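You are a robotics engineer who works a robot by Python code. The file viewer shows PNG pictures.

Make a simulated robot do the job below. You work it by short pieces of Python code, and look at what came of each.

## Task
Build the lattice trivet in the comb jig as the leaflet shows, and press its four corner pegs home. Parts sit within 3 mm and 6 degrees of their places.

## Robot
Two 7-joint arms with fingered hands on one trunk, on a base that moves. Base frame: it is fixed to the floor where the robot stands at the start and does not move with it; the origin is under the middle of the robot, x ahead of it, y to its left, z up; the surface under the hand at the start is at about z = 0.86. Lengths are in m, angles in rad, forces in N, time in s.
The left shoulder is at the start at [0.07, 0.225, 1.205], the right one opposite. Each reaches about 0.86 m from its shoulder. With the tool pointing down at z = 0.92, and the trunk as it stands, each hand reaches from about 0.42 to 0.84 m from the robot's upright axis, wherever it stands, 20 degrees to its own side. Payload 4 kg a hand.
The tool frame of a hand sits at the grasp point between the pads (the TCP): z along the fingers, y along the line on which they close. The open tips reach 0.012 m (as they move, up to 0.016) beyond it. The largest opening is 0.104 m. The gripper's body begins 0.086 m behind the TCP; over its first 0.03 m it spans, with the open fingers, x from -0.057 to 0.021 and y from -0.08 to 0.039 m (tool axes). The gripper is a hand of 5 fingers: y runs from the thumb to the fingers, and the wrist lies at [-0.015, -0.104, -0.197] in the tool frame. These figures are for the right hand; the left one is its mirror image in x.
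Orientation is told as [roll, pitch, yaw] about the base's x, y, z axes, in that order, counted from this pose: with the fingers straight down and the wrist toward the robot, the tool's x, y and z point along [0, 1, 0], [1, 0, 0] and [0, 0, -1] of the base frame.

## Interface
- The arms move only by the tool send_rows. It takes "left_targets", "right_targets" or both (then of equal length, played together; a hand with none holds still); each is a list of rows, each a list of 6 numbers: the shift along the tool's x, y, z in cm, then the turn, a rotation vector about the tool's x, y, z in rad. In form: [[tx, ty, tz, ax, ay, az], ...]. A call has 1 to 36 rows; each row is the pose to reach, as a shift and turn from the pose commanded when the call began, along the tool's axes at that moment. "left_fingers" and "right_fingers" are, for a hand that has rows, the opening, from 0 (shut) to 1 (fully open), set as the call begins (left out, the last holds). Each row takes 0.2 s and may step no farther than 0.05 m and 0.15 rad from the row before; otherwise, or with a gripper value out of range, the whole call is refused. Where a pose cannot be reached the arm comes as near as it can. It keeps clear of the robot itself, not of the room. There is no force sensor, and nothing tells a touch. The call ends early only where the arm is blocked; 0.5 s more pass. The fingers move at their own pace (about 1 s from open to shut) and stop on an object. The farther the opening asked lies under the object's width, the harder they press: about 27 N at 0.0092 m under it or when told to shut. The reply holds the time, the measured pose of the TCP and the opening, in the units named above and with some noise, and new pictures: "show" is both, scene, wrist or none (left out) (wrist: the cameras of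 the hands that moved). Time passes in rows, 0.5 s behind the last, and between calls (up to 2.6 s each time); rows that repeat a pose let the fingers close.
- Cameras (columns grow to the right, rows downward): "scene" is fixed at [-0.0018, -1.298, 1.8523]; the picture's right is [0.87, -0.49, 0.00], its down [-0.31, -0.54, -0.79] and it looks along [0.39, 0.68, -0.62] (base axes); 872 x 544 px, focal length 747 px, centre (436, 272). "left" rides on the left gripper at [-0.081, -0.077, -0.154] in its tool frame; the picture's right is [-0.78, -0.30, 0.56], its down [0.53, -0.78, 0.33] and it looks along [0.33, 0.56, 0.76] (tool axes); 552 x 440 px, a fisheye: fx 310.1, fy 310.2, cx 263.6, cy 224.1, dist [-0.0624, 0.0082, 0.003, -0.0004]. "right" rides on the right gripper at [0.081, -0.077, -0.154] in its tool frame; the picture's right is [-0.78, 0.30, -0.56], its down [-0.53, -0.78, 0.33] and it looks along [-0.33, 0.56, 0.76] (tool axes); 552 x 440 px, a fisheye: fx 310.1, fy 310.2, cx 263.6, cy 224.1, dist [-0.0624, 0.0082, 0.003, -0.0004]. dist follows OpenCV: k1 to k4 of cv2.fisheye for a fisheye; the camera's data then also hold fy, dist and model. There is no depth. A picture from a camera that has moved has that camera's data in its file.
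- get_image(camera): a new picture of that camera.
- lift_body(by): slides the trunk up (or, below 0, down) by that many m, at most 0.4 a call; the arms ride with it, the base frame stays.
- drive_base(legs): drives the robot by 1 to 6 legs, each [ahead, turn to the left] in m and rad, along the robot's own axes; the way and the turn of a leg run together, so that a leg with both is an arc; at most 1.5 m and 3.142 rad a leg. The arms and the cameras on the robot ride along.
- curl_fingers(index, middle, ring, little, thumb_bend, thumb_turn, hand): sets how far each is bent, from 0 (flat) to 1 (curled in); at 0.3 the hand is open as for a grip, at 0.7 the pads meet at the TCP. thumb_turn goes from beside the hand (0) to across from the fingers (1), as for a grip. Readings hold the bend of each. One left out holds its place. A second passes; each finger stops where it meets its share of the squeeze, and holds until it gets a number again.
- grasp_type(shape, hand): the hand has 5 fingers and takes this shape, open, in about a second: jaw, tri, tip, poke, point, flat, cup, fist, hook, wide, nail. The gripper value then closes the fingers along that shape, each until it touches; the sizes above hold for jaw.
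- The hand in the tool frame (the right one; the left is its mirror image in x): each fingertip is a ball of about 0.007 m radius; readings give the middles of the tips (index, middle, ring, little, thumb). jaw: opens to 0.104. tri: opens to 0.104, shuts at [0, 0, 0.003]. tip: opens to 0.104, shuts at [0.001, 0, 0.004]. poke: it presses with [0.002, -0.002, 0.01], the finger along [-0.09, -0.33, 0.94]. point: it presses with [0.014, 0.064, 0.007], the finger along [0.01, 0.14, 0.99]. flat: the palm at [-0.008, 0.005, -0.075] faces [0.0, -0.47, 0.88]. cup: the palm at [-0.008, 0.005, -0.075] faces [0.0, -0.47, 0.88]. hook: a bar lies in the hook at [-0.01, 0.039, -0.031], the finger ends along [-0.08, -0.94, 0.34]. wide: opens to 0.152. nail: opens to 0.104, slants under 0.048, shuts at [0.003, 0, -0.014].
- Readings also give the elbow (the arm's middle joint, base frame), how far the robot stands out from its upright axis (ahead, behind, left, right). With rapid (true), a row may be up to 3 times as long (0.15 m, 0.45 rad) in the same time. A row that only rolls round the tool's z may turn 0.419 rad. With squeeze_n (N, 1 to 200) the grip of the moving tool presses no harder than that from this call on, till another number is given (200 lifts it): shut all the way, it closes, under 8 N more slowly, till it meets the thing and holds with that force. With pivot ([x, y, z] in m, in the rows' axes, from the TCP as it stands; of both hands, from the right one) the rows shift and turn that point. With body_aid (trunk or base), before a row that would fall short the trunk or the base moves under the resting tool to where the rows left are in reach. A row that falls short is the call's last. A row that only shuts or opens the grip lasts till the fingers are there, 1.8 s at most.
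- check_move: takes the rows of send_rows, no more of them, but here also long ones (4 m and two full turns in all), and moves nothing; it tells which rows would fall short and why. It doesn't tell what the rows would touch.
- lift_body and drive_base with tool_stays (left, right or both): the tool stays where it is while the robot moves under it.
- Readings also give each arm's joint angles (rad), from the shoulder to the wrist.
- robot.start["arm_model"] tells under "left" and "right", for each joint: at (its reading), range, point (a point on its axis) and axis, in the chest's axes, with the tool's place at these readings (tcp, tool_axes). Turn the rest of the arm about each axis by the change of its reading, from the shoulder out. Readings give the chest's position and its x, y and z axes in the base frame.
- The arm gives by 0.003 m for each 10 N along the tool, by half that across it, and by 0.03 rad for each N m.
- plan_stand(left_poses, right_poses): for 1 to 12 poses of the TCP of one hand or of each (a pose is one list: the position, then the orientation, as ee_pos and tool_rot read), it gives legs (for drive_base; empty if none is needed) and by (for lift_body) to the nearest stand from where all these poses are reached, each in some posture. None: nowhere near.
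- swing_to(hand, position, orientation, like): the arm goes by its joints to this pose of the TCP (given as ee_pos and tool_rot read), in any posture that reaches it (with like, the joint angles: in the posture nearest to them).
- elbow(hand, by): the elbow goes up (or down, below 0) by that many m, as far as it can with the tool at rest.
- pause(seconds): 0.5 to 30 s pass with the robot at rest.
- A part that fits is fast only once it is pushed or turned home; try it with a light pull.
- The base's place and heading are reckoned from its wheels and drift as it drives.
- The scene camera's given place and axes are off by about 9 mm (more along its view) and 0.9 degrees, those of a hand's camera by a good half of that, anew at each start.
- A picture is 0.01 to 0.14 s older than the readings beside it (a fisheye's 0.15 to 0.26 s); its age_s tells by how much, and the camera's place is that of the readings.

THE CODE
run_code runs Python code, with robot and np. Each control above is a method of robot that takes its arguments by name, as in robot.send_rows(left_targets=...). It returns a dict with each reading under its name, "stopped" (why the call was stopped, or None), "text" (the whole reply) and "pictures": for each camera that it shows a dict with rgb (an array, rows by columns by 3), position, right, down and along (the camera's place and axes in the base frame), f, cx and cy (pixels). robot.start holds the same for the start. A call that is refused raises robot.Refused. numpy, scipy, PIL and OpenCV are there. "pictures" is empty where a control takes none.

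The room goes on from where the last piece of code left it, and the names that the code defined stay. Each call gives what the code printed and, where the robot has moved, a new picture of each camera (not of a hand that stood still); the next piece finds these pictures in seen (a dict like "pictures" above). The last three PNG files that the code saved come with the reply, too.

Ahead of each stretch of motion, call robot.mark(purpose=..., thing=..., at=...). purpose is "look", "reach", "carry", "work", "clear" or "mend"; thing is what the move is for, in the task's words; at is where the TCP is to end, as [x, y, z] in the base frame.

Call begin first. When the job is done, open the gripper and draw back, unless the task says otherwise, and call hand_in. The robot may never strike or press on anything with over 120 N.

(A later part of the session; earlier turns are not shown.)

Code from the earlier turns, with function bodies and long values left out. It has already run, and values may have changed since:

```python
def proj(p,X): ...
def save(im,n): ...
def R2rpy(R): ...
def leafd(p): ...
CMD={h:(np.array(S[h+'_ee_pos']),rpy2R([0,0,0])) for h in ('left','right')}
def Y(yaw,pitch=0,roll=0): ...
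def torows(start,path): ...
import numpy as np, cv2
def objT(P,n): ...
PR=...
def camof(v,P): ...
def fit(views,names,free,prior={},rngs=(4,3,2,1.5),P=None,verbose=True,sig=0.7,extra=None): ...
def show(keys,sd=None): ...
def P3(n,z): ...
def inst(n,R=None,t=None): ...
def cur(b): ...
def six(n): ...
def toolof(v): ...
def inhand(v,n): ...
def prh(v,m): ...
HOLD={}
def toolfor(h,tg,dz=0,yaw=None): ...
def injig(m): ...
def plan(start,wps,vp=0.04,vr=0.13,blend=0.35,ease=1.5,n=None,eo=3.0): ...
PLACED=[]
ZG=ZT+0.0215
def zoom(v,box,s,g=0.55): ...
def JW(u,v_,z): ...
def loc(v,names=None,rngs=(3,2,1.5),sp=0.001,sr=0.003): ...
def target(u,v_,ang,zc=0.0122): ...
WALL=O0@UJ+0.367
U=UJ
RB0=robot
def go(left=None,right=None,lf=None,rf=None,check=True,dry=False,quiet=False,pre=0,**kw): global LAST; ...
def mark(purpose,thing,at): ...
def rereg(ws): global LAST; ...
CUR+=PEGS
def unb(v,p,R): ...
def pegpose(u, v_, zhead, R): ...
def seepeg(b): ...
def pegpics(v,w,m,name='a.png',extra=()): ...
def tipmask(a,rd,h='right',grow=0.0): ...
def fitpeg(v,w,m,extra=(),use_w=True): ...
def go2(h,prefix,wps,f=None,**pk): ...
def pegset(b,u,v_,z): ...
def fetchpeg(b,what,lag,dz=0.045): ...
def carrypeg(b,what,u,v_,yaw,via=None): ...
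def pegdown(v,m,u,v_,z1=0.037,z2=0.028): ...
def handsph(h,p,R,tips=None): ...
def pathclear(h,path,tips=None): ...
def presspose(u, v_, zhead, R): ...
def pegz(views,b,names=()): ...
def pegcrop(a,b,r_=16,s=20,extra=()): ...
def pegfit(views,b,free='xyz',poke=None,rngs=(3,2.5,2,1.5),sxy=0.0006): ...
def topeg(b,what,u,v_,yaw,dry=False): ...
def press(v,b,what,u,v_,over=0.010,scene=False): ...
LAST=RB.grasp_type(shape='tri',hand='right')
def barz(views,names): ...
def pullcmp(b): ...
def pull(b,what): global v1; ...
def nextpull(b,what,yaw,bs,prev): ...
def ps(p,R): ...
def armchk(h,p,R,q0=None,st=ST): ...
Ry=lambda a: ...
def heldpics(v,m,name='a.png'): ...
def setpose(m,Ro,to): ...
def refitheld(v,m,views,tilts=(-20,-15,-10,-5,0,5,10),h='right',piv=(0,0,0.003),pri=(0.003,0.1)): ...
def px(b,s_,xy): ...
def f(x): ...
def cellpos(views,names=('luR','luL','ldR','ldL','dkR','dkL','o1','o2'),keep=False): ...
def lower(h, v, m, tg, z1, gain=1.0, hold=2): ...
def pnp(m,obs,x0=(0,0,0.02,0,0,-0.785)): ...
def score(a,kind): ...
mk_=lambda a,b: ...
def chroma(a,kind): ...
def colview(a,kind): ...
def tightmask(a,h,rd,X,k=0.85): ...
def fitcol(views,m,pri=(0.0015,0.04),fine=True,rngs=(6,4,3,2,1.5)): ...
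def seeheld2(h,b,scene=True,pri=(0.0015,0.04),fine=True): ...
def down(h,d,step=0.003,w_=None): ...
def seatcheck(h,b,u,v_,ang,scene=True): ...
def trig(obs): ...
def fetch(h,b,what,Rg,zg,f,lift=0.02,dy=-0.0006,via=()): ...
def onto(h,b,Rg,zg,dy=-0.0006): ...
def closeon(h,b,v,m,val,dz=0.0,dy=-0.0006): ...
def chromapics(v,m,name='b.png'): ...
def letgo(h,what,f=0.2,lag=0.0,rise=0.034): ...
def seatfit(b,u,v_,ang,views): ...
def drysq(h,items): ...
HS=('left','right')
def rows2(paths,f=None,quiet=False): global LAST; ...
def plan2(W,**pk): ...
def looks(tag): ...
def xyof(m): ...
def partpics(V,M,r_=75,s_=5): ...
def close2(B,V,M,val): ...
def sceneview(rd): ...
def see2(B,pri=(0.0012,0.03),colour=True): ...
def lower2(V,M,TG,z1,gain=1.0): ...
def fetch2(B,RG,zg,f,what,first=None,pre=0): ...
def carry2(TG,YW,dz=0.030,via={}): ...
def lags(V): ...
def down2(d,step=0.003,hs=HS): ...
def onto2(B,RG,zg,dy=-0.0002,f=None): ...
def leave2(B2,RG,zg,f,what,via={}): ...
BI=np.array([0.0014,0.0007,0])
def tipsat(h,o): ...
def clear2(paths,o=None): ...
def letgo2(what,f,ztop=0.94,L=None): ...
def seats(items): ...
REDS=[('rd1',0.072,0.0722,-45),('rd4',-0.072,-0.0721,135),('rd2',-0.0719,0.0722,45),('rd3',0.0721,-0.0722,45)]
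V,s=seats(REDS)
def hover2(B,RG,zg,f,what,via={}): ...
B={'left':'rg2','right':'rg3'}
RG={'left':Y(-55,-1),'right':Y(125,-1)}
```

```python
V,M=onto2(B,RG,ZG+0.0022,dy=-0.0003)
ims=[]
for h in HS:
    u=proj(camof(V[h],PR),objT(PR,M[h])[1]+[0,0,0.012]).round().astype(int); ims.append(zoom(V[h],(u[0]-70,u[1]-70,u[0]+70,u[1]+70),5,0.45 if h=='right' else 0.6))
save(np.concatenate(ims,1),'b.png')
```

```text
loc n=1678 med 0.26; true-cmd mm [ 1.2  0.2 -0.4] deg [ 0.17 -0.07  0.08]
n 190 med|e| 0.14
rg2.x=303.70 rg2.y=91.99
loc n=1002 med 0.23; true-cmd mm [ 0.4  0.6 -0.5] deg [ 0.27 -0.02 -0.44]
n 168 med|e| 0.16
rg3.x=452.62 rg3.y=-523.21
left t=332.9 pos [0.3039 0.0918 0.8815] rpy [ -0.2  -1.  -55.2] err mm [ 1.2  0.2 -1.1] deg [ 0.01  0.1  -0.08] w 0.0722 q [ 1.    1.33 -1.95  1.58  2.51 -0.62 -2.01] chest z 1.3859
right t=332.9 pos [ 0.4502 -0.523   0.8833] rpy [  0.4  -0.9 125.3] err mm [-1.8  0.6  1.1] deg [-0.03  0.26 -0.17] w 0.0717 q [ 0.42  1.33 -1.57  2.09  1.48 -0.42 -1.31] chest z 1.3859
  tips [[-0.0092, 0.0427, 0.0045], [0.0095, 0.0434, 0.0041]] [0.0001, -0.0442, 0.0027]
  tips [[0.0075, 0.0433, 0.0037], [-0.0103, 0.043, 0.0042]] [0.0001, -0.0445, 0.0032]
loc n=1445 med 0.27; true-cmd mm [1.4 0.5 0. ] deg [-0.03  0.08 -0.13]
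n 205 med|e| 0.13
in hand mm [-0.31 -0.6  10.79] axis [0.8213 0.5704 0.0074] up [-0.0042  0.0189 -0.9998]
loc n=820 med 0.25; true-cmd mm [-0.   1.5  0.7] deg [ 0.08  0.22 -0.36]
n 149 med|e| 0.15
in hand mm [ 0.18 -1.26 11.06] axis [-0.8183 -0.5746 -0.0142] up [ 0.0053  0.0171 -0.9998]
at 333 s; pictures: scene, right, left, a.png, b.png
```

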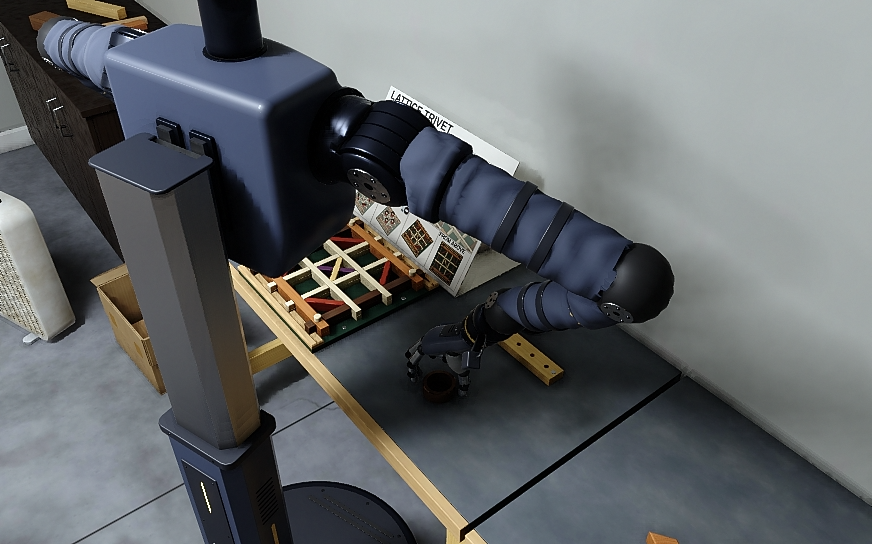

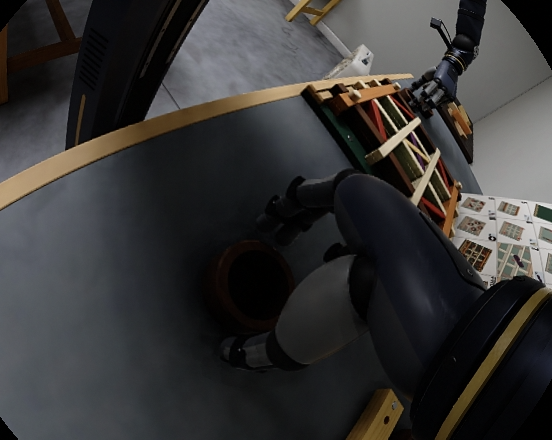

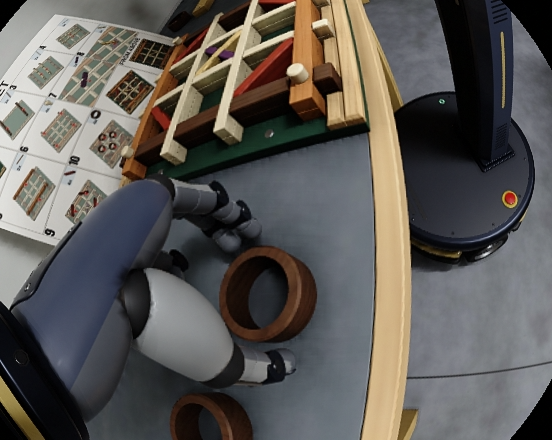

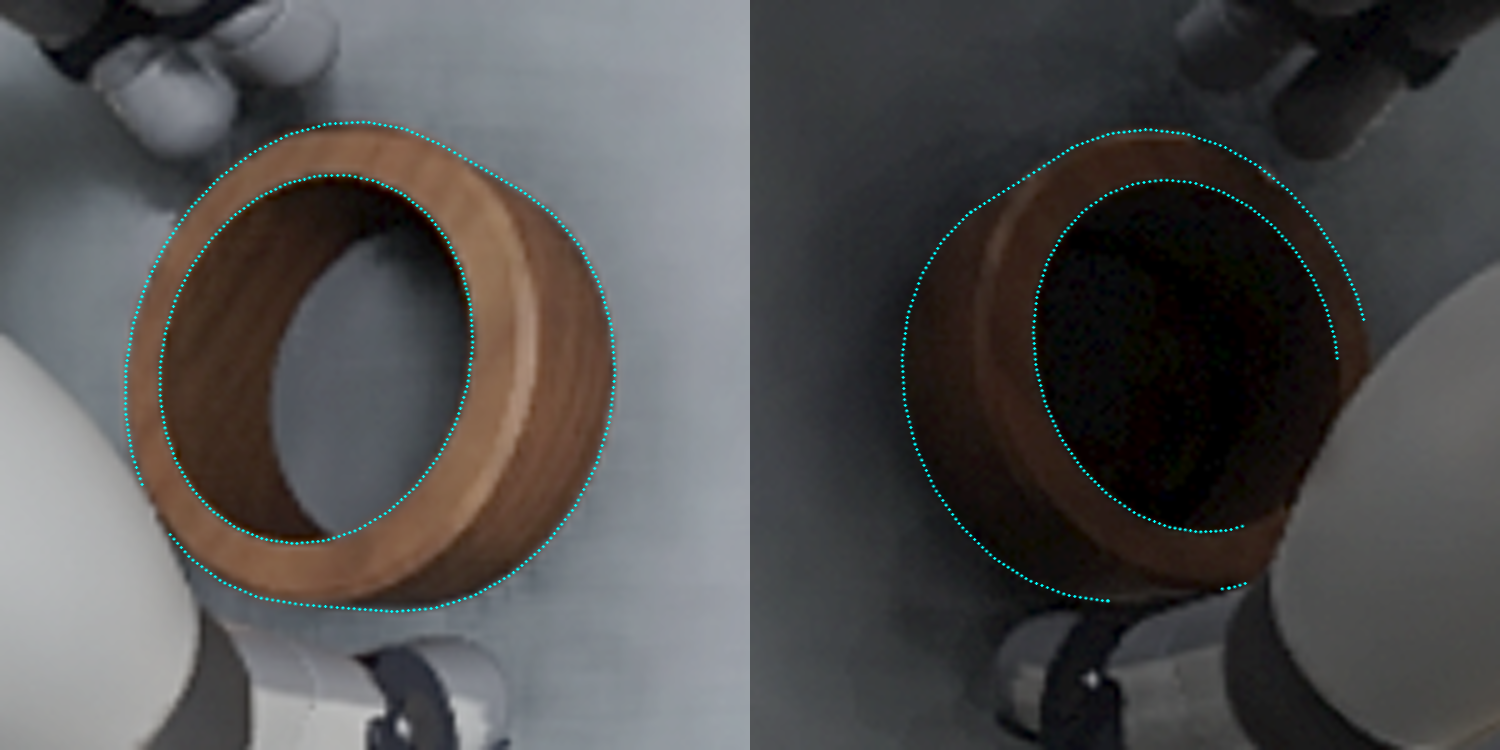

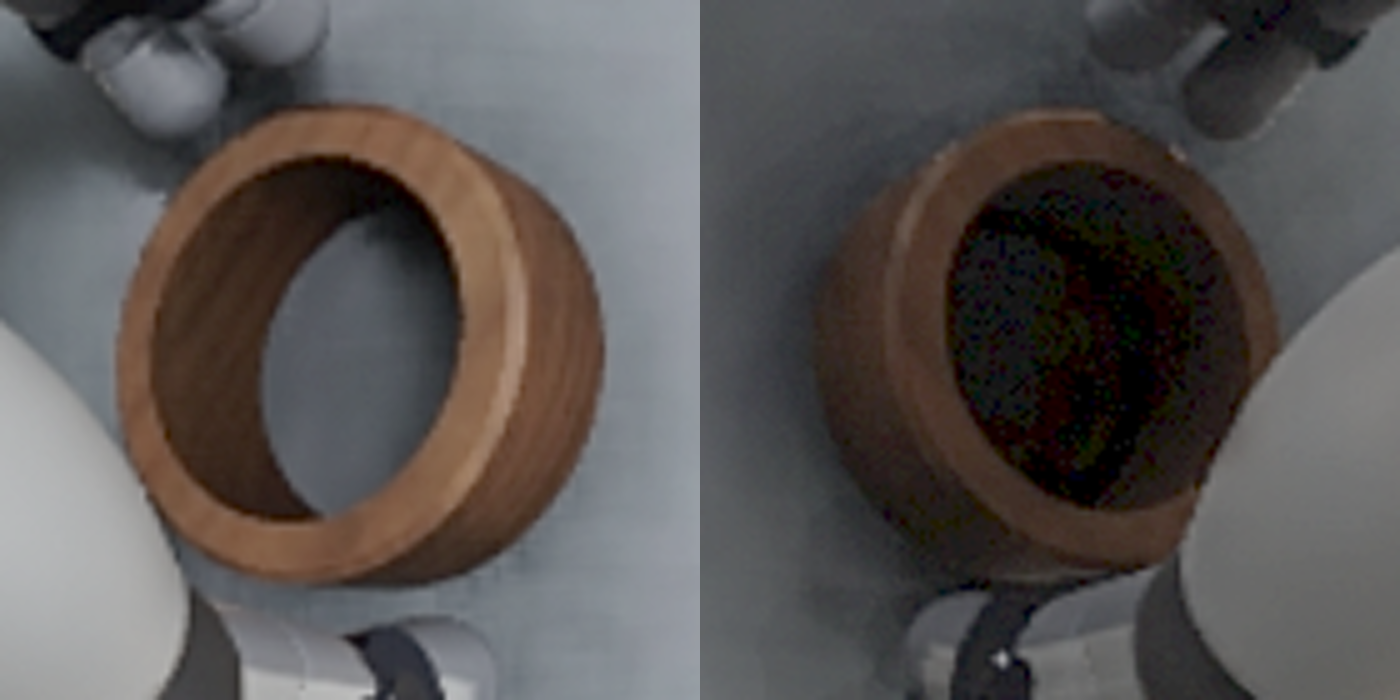

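```python
def ringframe(V,M):
    for h,m in M.items():
        Ro,to=objT(PR,m); p,R=toolof(V[h]); x=R[:,0]-Ro[:,2]*(Ro[:,2]@R[:,0]); x/=np.linalg.norm(x); setpose(m,np.c_[x,np.cross(Ro[:,2],x),Ro[:,2]],to); HOLD[h]=inhand(V[h],m)
V,M=close2(B,V,M,0.505); ringframe(V,M)
TG={'left':target(0.0,0.0723,45),'right':target(0.0,-0.0722,45)}
P=carry2({h:(TG[h][0]-BI,TG[h][1]) for h in HS},{'left':-37,'right':143})
print(RB0.check_move(**{h+'_targets':torows(CMD[h],P[h]) for h in P})['text'][:60],[np.round(np.degrees(R2rpy(P[h][-1][1])),1) for h in HS])
```

```text
left t=334.2 pos [0.3037 0.0916 0.8818] rpy [ -0.2  -1.  -55.2] err mm [ 1.   0.  -0.8] deg [ 0.01  0.1  -0.08] w 0.0527 q [ 1.    1.33 -1.95  1.58  2.51 -0.62 -2.01] chest z 1.3859
right t=334.2 pos [ 0.4503 -0.5232  0.8834] rpy [  0.4  -1.  125.2] err mm [-1.7  0.4  1.2] deg [ 0.02  0.3  -0.23] w 0.0522 q [ 0.42  1.33 -1.57  2.09  1.48 -0.42 -1.31] chest z 1.3859
  tips [[-0.009, 0.033, 0.0039], [0.0096, 0.0332, 0.004]] [0.0004, -0.0352, 0.003]
  tips [[0.0087, 0.0341, 0.0046], [-0.0084, 0.0334, 0.0027]] [0.0, -0.0346, 0.003]
loc n=1452 med 0.29; true-cmd mm [ 1.4  0.6 -0.8] deg [-0.01  0.1  -0.12]
n 161 med|e| 0.12
in hand mm [-0.21  0.18  9.98] axis [8.212e-01 5.707e-01 4.000e-04] up [-0.0107  0.0162 -0.9998]
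rg2@2.x=304.11 rg2@2.y=91.77 rg2@2.z=-0.03 rg2@2.r=0.11 rg2@2.p=-0.37
loc n=828 med 0.26; true-cmd mm [0.7 1.  0.2] deg [ 0.06  0.19 -0.41]
n 117 med|e| 0.17
in hand mm [ 0.29  1.03 10.56] axis [-0.8188 -0.5738 -0.0202] up [ 0.0091  0.0223 -0.9997]
rg3@2.x=451.82 rg3@2.y=-521.85 rg3@2.z=0.07 rg3@2.r=-0.14 rg3@2.p=-0.38
clearance mm leaflet L 132 R 135 wall L 306 R 232 hands 44 16 rows
left [(-84, 263, -7), (-84, 263, 2), (-83, 262, 14), (-82, 259, 33), (-80, 254, 50), (-71, 234, 57), (-58, 204, 57), (-46, 175, 57), (-33, 145, 57), (-20, 116, 57), (-8, 88, 57), (-2, 73, 52), (-1, 72, 41), (-1, 72, 34), (-1, 72, 31), (-1, 72, 30)]
right [(-21, -366, -7), (-21, -366, 3), (-21, -364, 21), (-21, -359, 44), (-20, -338, 55), (-17, -300, 56), (-14, -262, 56), (-12, -223, 56), (-9, -185, 57), (-7, -147, 57), (-4, -108, 57), (-2, -78, 54), (-1, -73, 44), (-1, -73, 34), (-1, -73, 31), (-1, -73, 30)]
every row is in reach
left fingertips at the last pose, as n [array([ -0.6,  -0.9, -37. ]), array([  0.5,  -1.3, 142.9])]
at 334 s; pictures: scene, right, left, a.png
```

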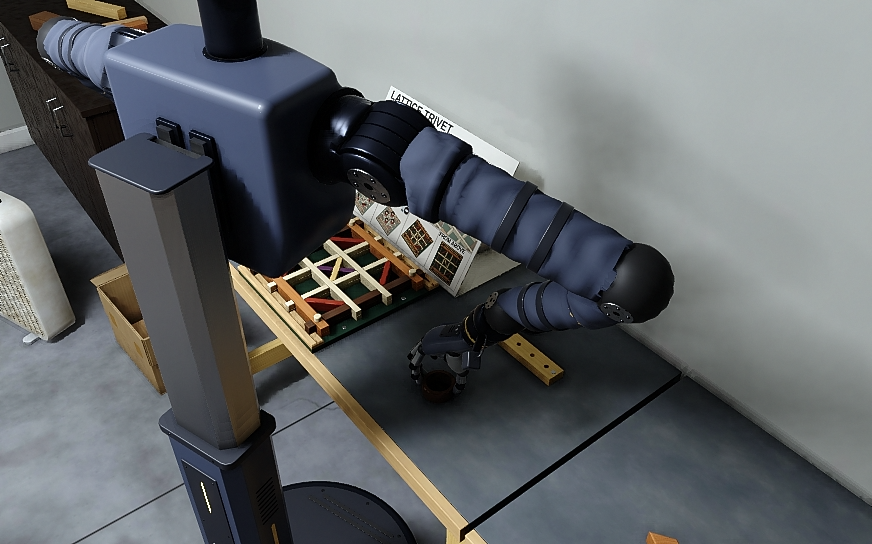

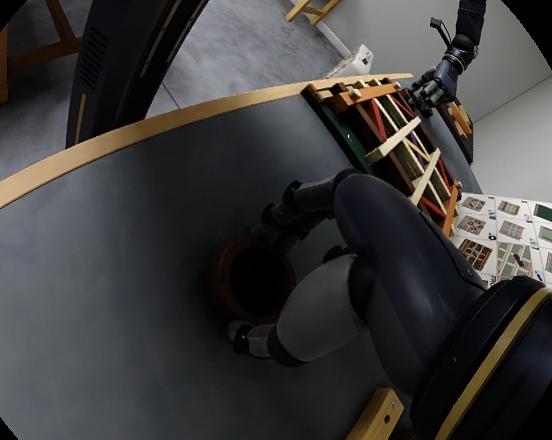

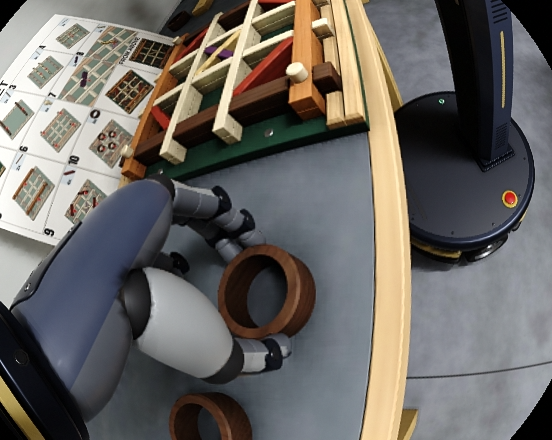

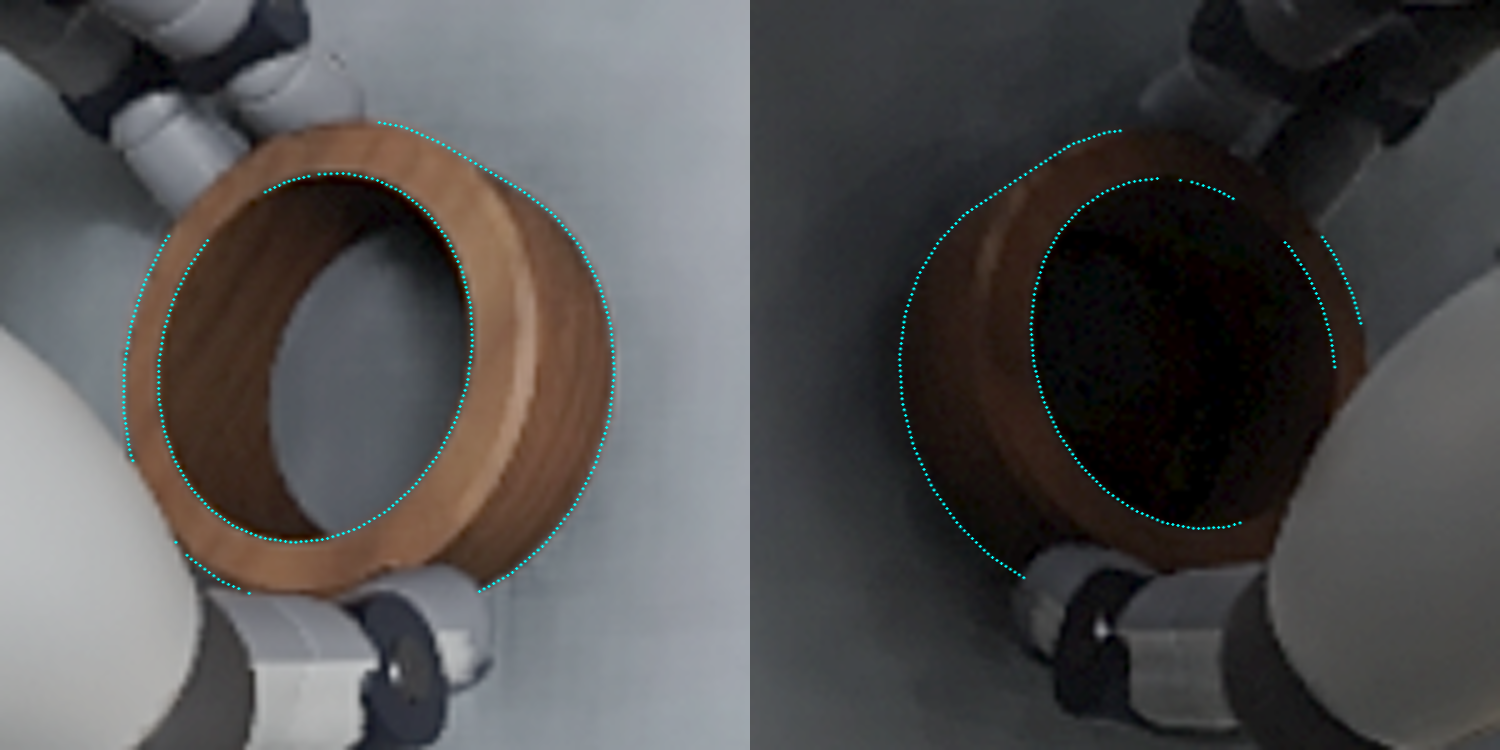

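```python
mark('carry','first two rings',toolfor('right',TG['right'],0.013,143)[0]); rows2(P); V,M=see2(B,colour=False,pri=(0.0015,0.04)); cp=cellpos([V['left'],V['right']])
```

```text
left t=337.9 pos [ 0.4106 -0.0861  0.9232] rpy [ -0.7  -1.2 -37.2] err mm [ 0.3  0.3 -0. ] deg [-0.27 -0.14 -0.13] w 0.0531 q [ 0.95  1.12 -1.84  2.06  0.75 -0.37  0.16] chest z 1.3869
right t=337.9 pos [ 0.4317 -0.2286  0.9251] rpy [  0.2  -1.5 142.9] err mm [0.1 1.8 1.3] deg [ 0.36 -0.01 -0.09] w 0.054 q [ 0.75  0.46 -1.49  1.82  1.27 -0.96 -0.82] chest z 1.3869
  tips [[-0.009, 0.033, 0.0039], [0.0081, 0.0338, 0.0041]] [0.0, -0.0367, 0.0035]
  tips [[0.009, 0.0329, 0.004], [-0.0089, 0.0335, 0.0042]] [0.0002, -0.0345, 0.004]
loc n=2085 med 0.36; true-cmd mm [ 1.8  0.2 -0.8] deg [-0.42 -0.08 -0.22]
loc n=1545 med 0.37; true-cmd mm [0.6 1.7 0.6] deg [ 0.23 -0.03 -0.27]
n=167 med 0.17 rg2@3 in jig mm [-0.75 72.48 29.91] rpy [0.01, 0.02, 44.77]
in hand mm [-0.37 -1.16  9.67] axis [ 9.999e-01  3.000e-04 -1.540e-02] up [-0.0154  0.0219 -0.9996]
ends (u,v,z) mm [[-26.3, 47.1, 29.9], [24.8, 97.8, 29.9]]
n=175 med 0.21 rg3@3 in jig mm [  0.12 -71.1   29.57] rpy [-0.95, 1.14, -135.27]
in hand mm [1.000e-02 2.900e-01 1.201e+01] axis [ 9.997e-01 -6.000e-04  2.540e-02] up [ 0.0254  0.0077 -0.9996]
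ends (u,v,z) mm [[25.7, -45.8, 30.3], [-25.5, -96.4, 28.8]]
luR v -35.76 slope deg -0.12 n 340 | luL v 35.92 slope deg -0.12 n 240 | ldR u -35.84 slope deg 0.01 n 392 | ldL u 36.23 slope deg 0.06 n 126 | dkR v -111.53 slope deg -0.09 n 352 | dkL v 111.16 slope deg -0.02 n 137 | o1 u -111.15 slope deg -0.00 n 453 | o2 u 111.42 slope deg -0.09 n 188 |
at 338 s; pictures: scene, right, left, a.png
```

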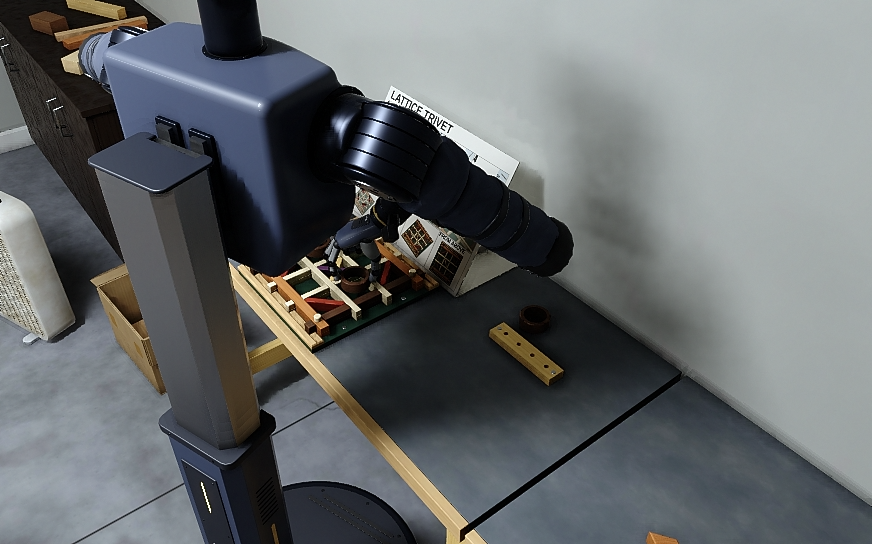

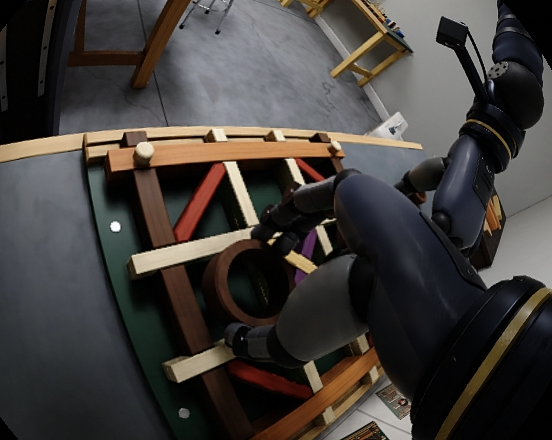

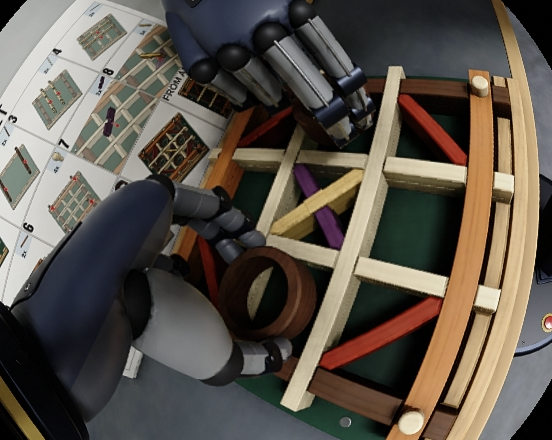

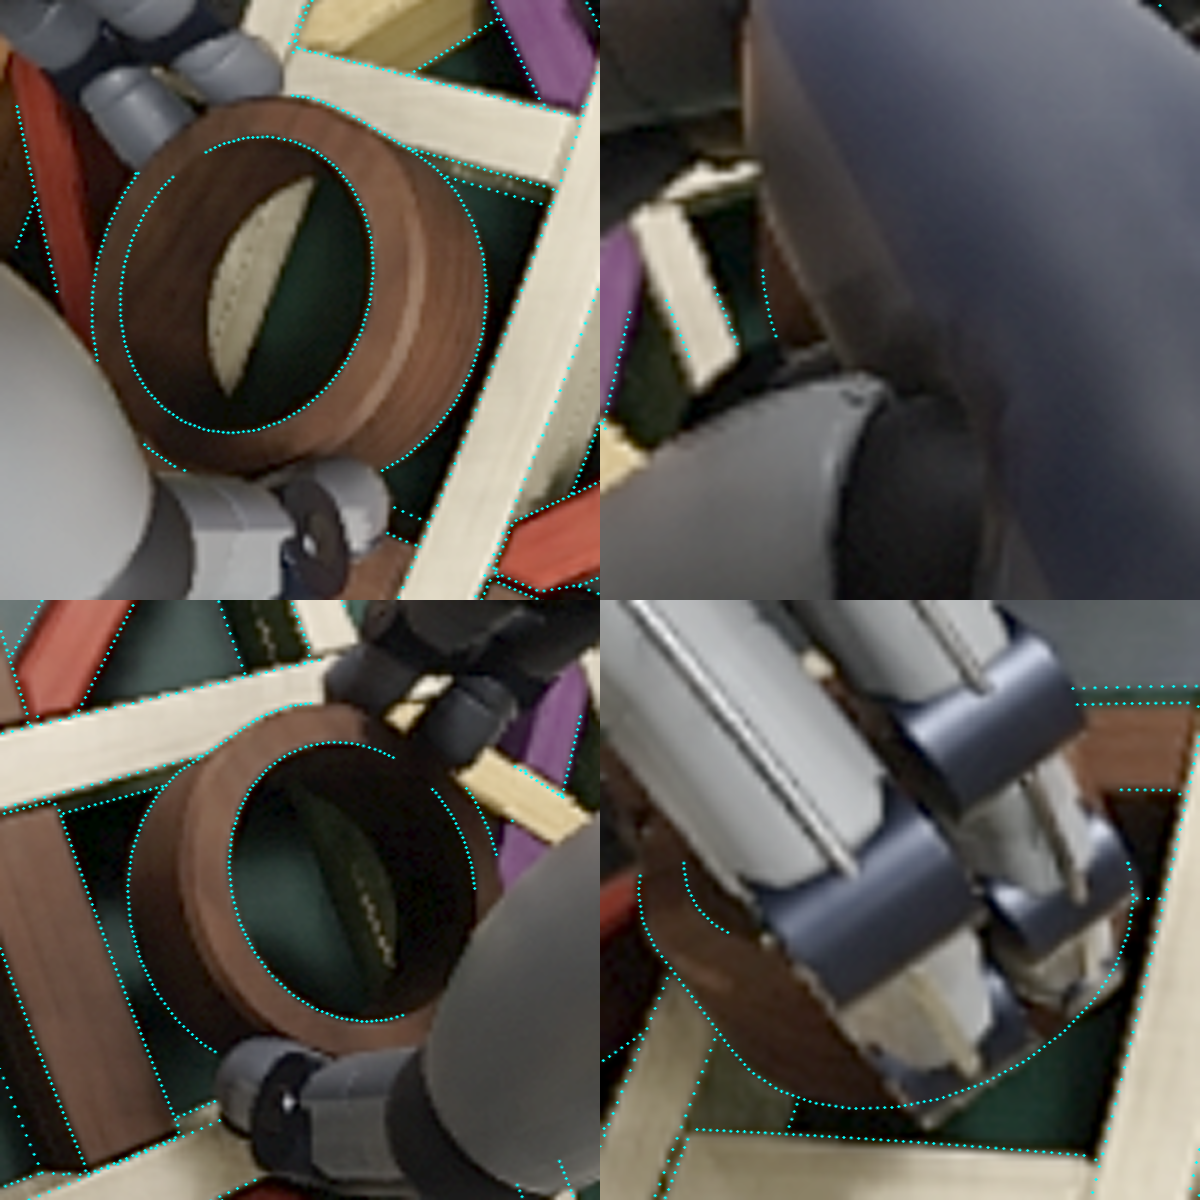

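```python
def fitring(V,M,pri=(0.001,0.03),s=None):
    for h,m in M.items():
        t,Rh=HOLD[h]; p,R=toolof(V[h]); setpose(m,R@Rh,p+R@t-R@Rh@[0,0,0.012]); fr=[k for k in six(m) if k[-1]!='a']; views=[V[h]]
        if s is not None:
            rd=dict(V[h]['rd']); rd[h+'_ee_pos']=p; rd[h+'_tool_rot']=R2rpy(R); q=dict(s); q['objs']=list(CUR); views.append(q)
        sd=fit(views,[m],fr,{k:(PR[k],pri[0] if k[-1] in'xyz' else pri[1]) for k in fr},rngs=(3,2,1.5,1.2),verbose=False); print('n=%d med %.2f'%(len(fit.e),np.median(np.abs(fit.e))),end=' '); injig(m); prh(V[h],m); show(fr,sd)
fitring(V,M); partpics(V,M)
```

```text
n=165 med 0.16 rg2@3 in jig mm [-0.74 72.42 29.93] rpy [-0.12, 0.1, 44.77]
in hand mm [-0.38 -1.14  9.66] axis [ 9.999e-01  2.000e-04 -1.400e-02] up [-0.014   0.0197 -0.9997]
rg2@3.x=411.03(0.24) rg2@3.y=-86.09(0.15) rg2@3.z=40.94(0.29) rg2@3.r=-0.12(0.38) rg2@3.p=0.10(0.32)
n=119 med 0.15 rg3@3 in jig mm [  0.32 -71.8   30.64] rpy [-0.66, 1.19, -135.27]
in hand mm [ 0.38 -0.27 10.92] axis [ 9.997e-01 -6.000e-04  2.630e-02] up [ 0.0263  0.0128 -0.9996]
rg3@3.x=432.02(0.26) rg3@3.y=-228.79(0.32) rg3@3.z=41.66(0.45) rg3@3.r=-0.66(0.50) rg3@3.p=1.19(0.40)
at 338 s; pictures: a.png
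```

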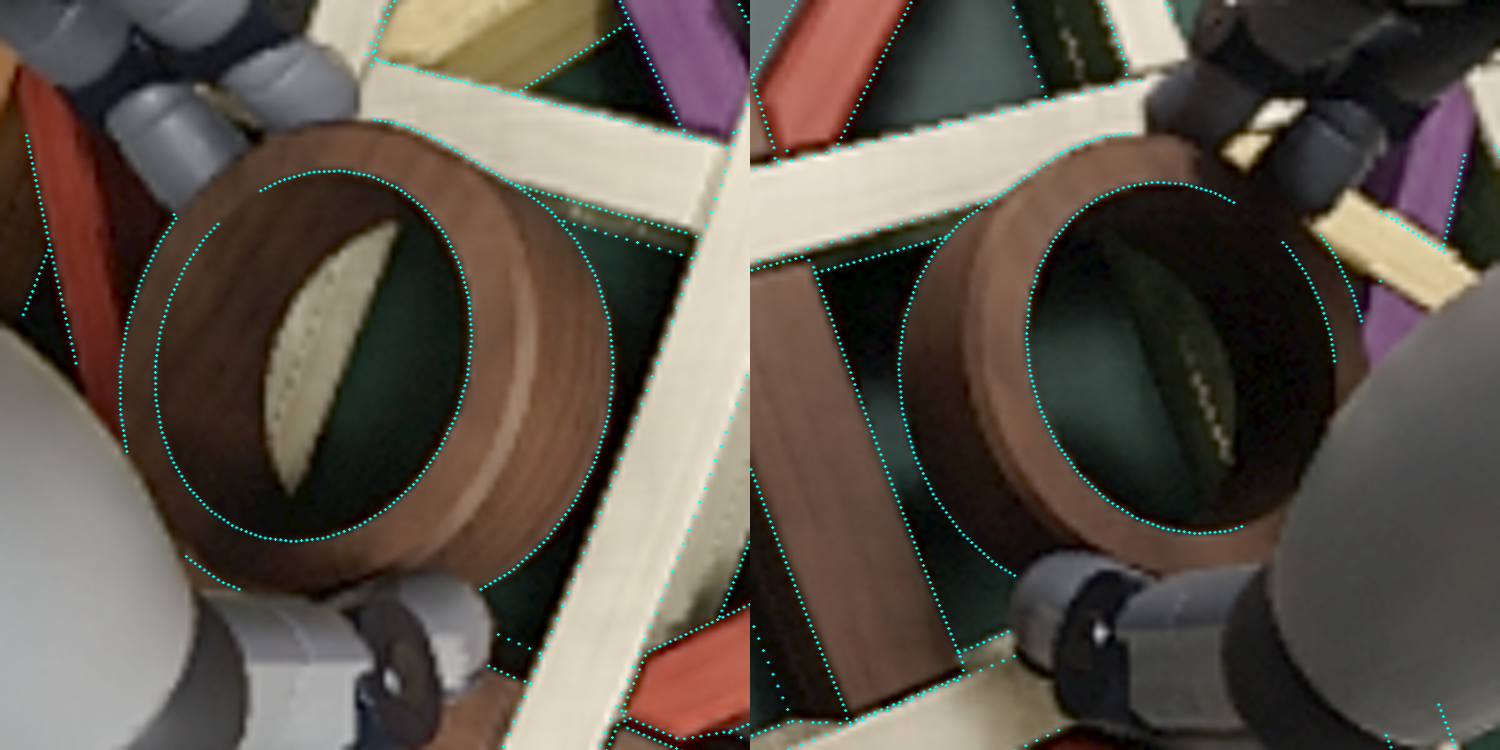

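```python
def seerings(B):
    V=looks('held'); M={}
    for h,b in B.items():
        t,Rh=HOLD[h]; p,R=toolof(V[h]); M[h]=inst(cur(b),R@Rh,p+R@t-R@Rh@[0,0,0.012])
    for h in HS: loc(V[h])
    fitring(V,M,pri=(0.0008,0.02)); partpics(V,M); return V,M
TG={'left':target(0.0002,0.0721,45),'right':target(0.0002,-0.0722,45)}
lower2(V,M,TG,0.0263,gain=0.8); V,M=seerings(B)
```

```text
left move mm [ 1.  -0.2 -3.6] deg [0.12 0.03 0.18]
right move mm [ 0.   0.1 -4.3] deg [-1.08  0.16  0.21]
left t=339.4 pos [ 0.4111 -0.0858  0.9196] rpy [ -0.4  -0.9 -36.8] err mm [-0.2  0.8 -0. ] deg [ 0.09 -0.1   0.04] w 0.0538 q [ 0.92  1.11 -1.82  2.06  0.72 -0.38  0.18] chest z 1.3869
right t=339.4 pos [ 0.432  -0.2297  0.9198] rpy [  1.6  -0.9 142.7] err mm [0.4 0.5 0.3] deg [-0.04  0.16 -0.39] w 0.054 q [ 0.75  0.45 -1.5   1.79  1.28 -0.98 -0.83] chest z 1.3869
  tips [[-0.009, 0.033, 0.0039], [0.0092, 0.0327, 0.0042]] [-0.0011, -0.0366, 0.0036]
  tips [[0.009, 0.0329, 0.004], [-0.0089, 0.0335, 0.0042]] [0.0002, -0.0345, 0.004]
loc n=2099 med 0.35; true-cmd mm [ 1.3  0.1 -1.7] deg [-0.01  0.1  -0.01]
loc n=1538 med 0.39; true-cmd mm [ 1.2  0.6 -0.2] deg [-0.03  0.26 -0.48]
n=157 med 0.16 rg2@4 in jig mm [-0.61 71.84 25.01] rpy [0.92, 0.7, 45.17]
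in hand mm [-0.69 -0.92 10.06] axis [1.     0.     0.0018] up [ 0.0018  0.0294 -0.9996]
rg2@4.x=411.23(0.23) rg2@4.y=-86.66(0.15) rg2@4.z=36.02(0.29) rg2@4.r=0.92(0.37) rg2@4.p=0.70(0.31)
n=119 med 0.14 rg3@4 in jig mm [  0.56 -73.37  25.47] rpy [-0.02, -0.16, -135.27]
in hand mm [ 0.39 -0.32 10.93] axis [ 9.997e-01 -6.000e-04  2.630e-02] up [ 0.0263  0.0161 -0.9995]
rg3@4.x=432.47(0.23) rg3@4.y=-230.30(0.30) rg3@4.z=36.48(0.43) rg3@4.r=-0.02(0.46) rg3@4.p=-0.16(0.36)
at 339 s; pictures: scene, right, left, a.png
```

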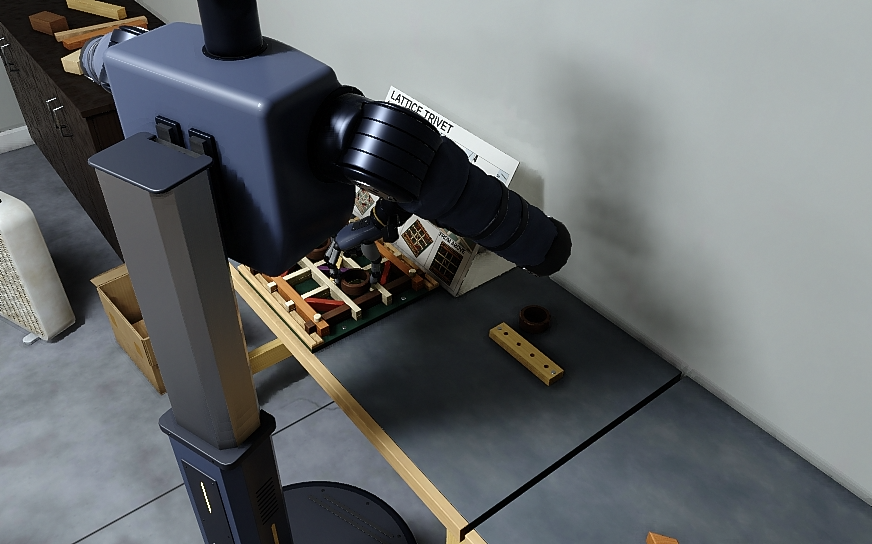

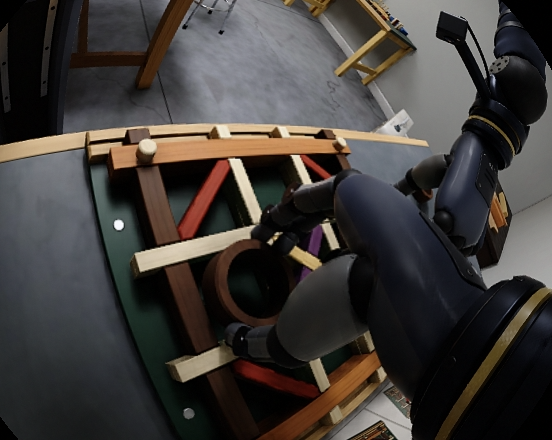

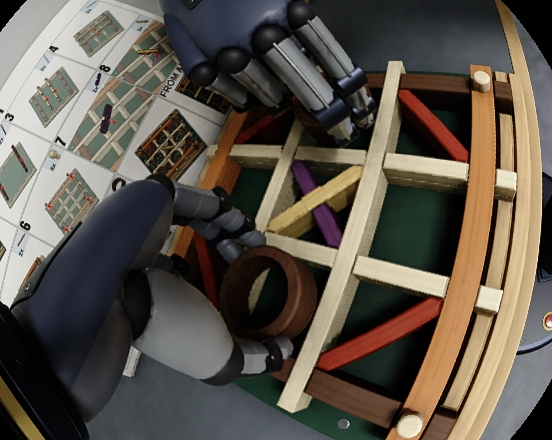

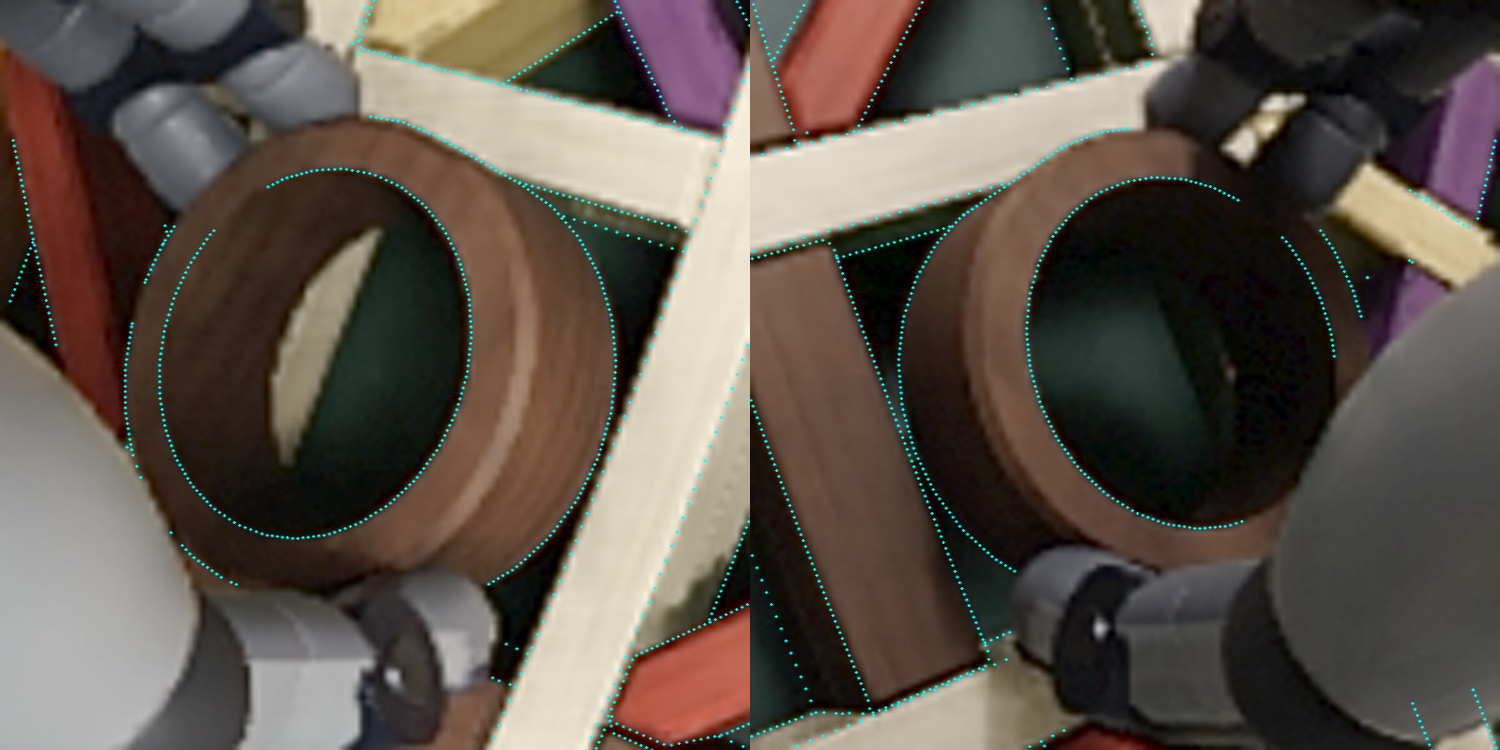

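```python
lower2(V,M,TG,0.014,gain=0.5); L=lags(V); V,M=seerings(B)
```

```text
left move mm [  0.3   0.4 -11.4] deg [ 0.   -0.58 -0.08]
right move mm [ -0.6   1.1 -11.3] deg [ 0.06 -0.06  0.13]
left t=341.7 pos [ 0.4119 -0.0861  0.9092] rpy [ -0.5  -1.2 -36.8] err mm [0.3 0.1 1. ] deg [-0.17  0.24  0.12] w 0.0539 q [ 0.9   1.09 -1.82  2.03  0.7  -0.35  0.19] chest z 1.3869
right t=341.7 pos [ 0.4309 -0.228   0.9086] rpy [  1.6  -0.9 142.7] err mm [-0.1  1.2  0.5] deg [-0.09  0.22 -0.52] w 0.054 q [ 0.74  0.44 -1.5   1.76  1.28 -0.96 -0.85] chest z 1.3869
  tips [[-0.009, 0.033, 0.0039], [0.0092, 0.0327, 0.0042]] [-0.0002, -0.036, 0.0019]
  tips [[0.0093, 0.0346, 0.0039], [-0.0089, 0.0335, 0.0042]] [0.0011, -0.0351, 0.0033]
lags mm {'left': np.float64(1.9), 'right': np.float64(0.4)}
loc n=2120 med 0.36; true-cmd mm [ 1.2  0.2 -0.6] deg [-0.24  0.34  0.03]
loc n=1543 med 0.39; true-cmd mm [ 1.6  1.  -0.4] deg [-0.03  0.3  -0.63]
n=140 med 0.15 rg2@5 in jig mm [-0.2  72.09 14.79] rpy [-0.08, 1.05, 45.12]
in hand mm [-0.67 -1.02  9.92] axis [ 1.0e+00 -1.0e-04  8.2e-03] up [ 0.0082  0.0189 -0.9998]
rg2@5.x=411.60(0.29) rg2@5.y=-86.35(0.15) rg2@5.z=25.80(0.32) rg2@5.r=-0.08(0.40) rg2@5.p=1.05(0.31)
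n=102 med 0.15 rg3@5 in jig mm [  0.59 -71.94  13.8 ] rpy [0.19, -0.15, -135.28]
in hand mm [ 0.38 -0.32 11.14] axis [ 9.997e-01 -6.000e-04  2.530e-02] up [ 0.0253  0.0201 -0.9995]
rg3@5.x=432.30(0.24) rg3@5.y=-228.89(0.33) rg3@5.z=24.82(0.45) rg3@5.r=0.19(0.46) rg3@5.p=-0.15(0.37)
at 342 s; pictures: scene, right, left, a.png
```

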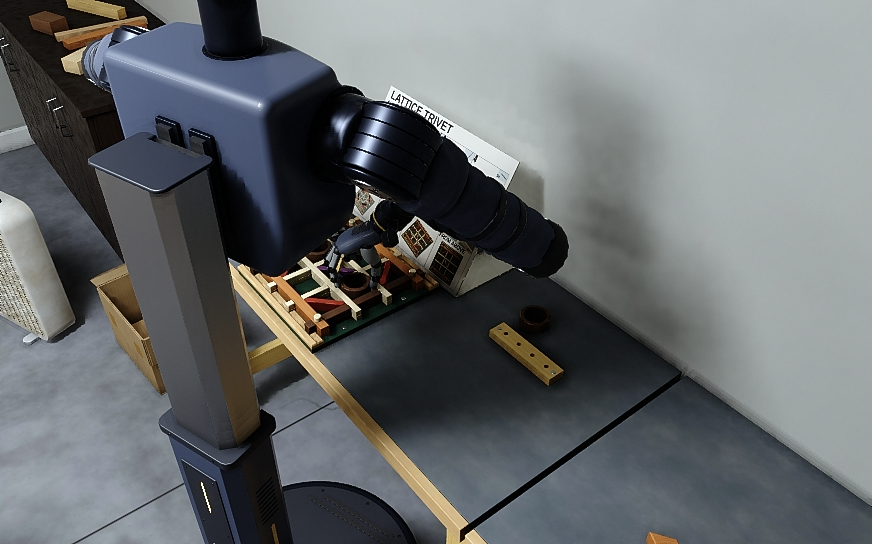

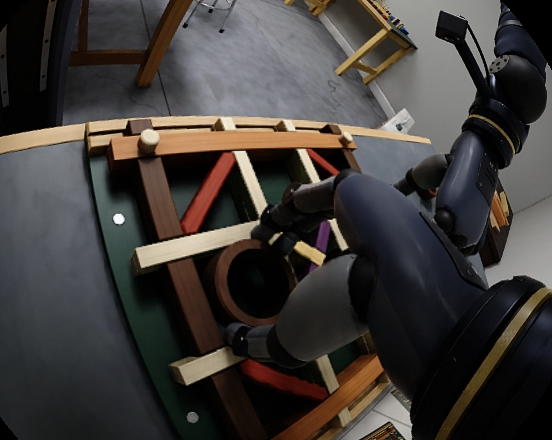

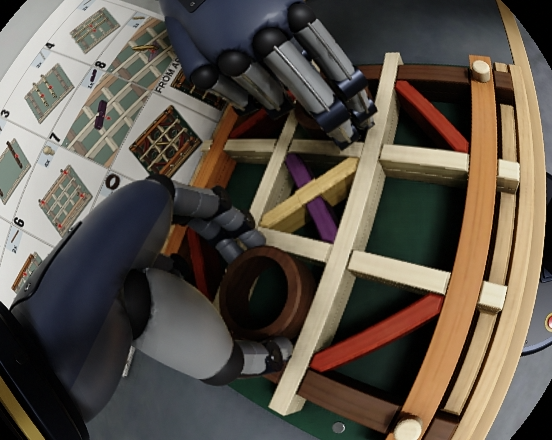

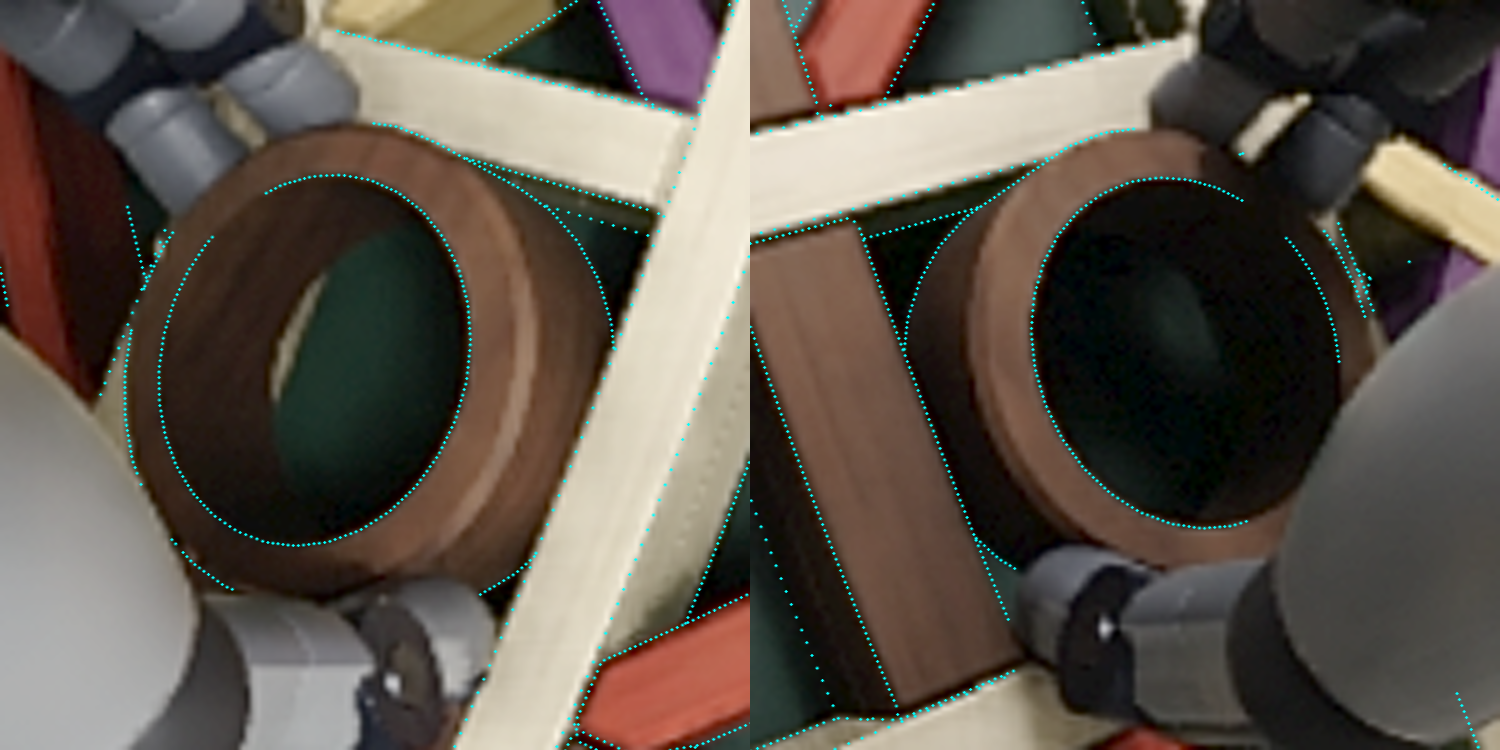

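```python
letgo2('first two rings',0.66,L={'left':0.001,'right':0.0003})
V,s=seats([('rg2',0.0002,0.0721,45),('rg3',0.0002,-0.0722,-135)]); partpics(V,{'left':cur('rg2'),'right':cur('rg3')})
```

```text
left t=344.4 pos [ 0.4124 -0.0852  0.939 ] rpy [ -0.4  -1.4 -36.8] err mm [ 0.8  1.  -1. ] deg [-0.22  0.07  0.12] w 0.0697 q [ 0.97  1.15 -1.82  2.12  0.77 -0.41  0.16] chest z 1.3859
right t=344.4 pos [ 0.4314 -0.2282  0.9409] rpy [  1.4  -0.9 143.1] err mm [0.4 1.  0.9] deg [ 0.12  0.13 -0.18] w 0.0694 q [ 0.79  0.46 -1.5   1.85  1.29 -1.   -0.78] chest z 1.3859
  tips [[-0.0091, 0.0402, 0.0048], [0.0089, 0.0412, 0.004]] [0.0007, -0.0432, 0.003]
  tips [[0.0096, 0.0409, 0.0043], [-0.0094, 0.0414, 0.0035]] [-0.0003, -0.0422, 0.0035]
loc n=2136 med 0.32; true-cmd mm [ 1.7  0.8 -1.9] deg [-0.28  0.23  0.05]
loc n=1590 med 0.40; true-cmd mm [ 1.3  1.4 -0.4] deg [ 0.21  0.06 -0.38]
n=197 med 0.25 rg2@5 in jig mm [ 0.44 72.24  0.15] rpy [-0.41, 0.03, 45.0]
n=204 med 0.19 rg3@5 in jig mm [ -0.2  -72.7    0.25] rpy [0.0, 0.27, -135.0]
at 344 s; pictures: scene, right, left, a.png
```

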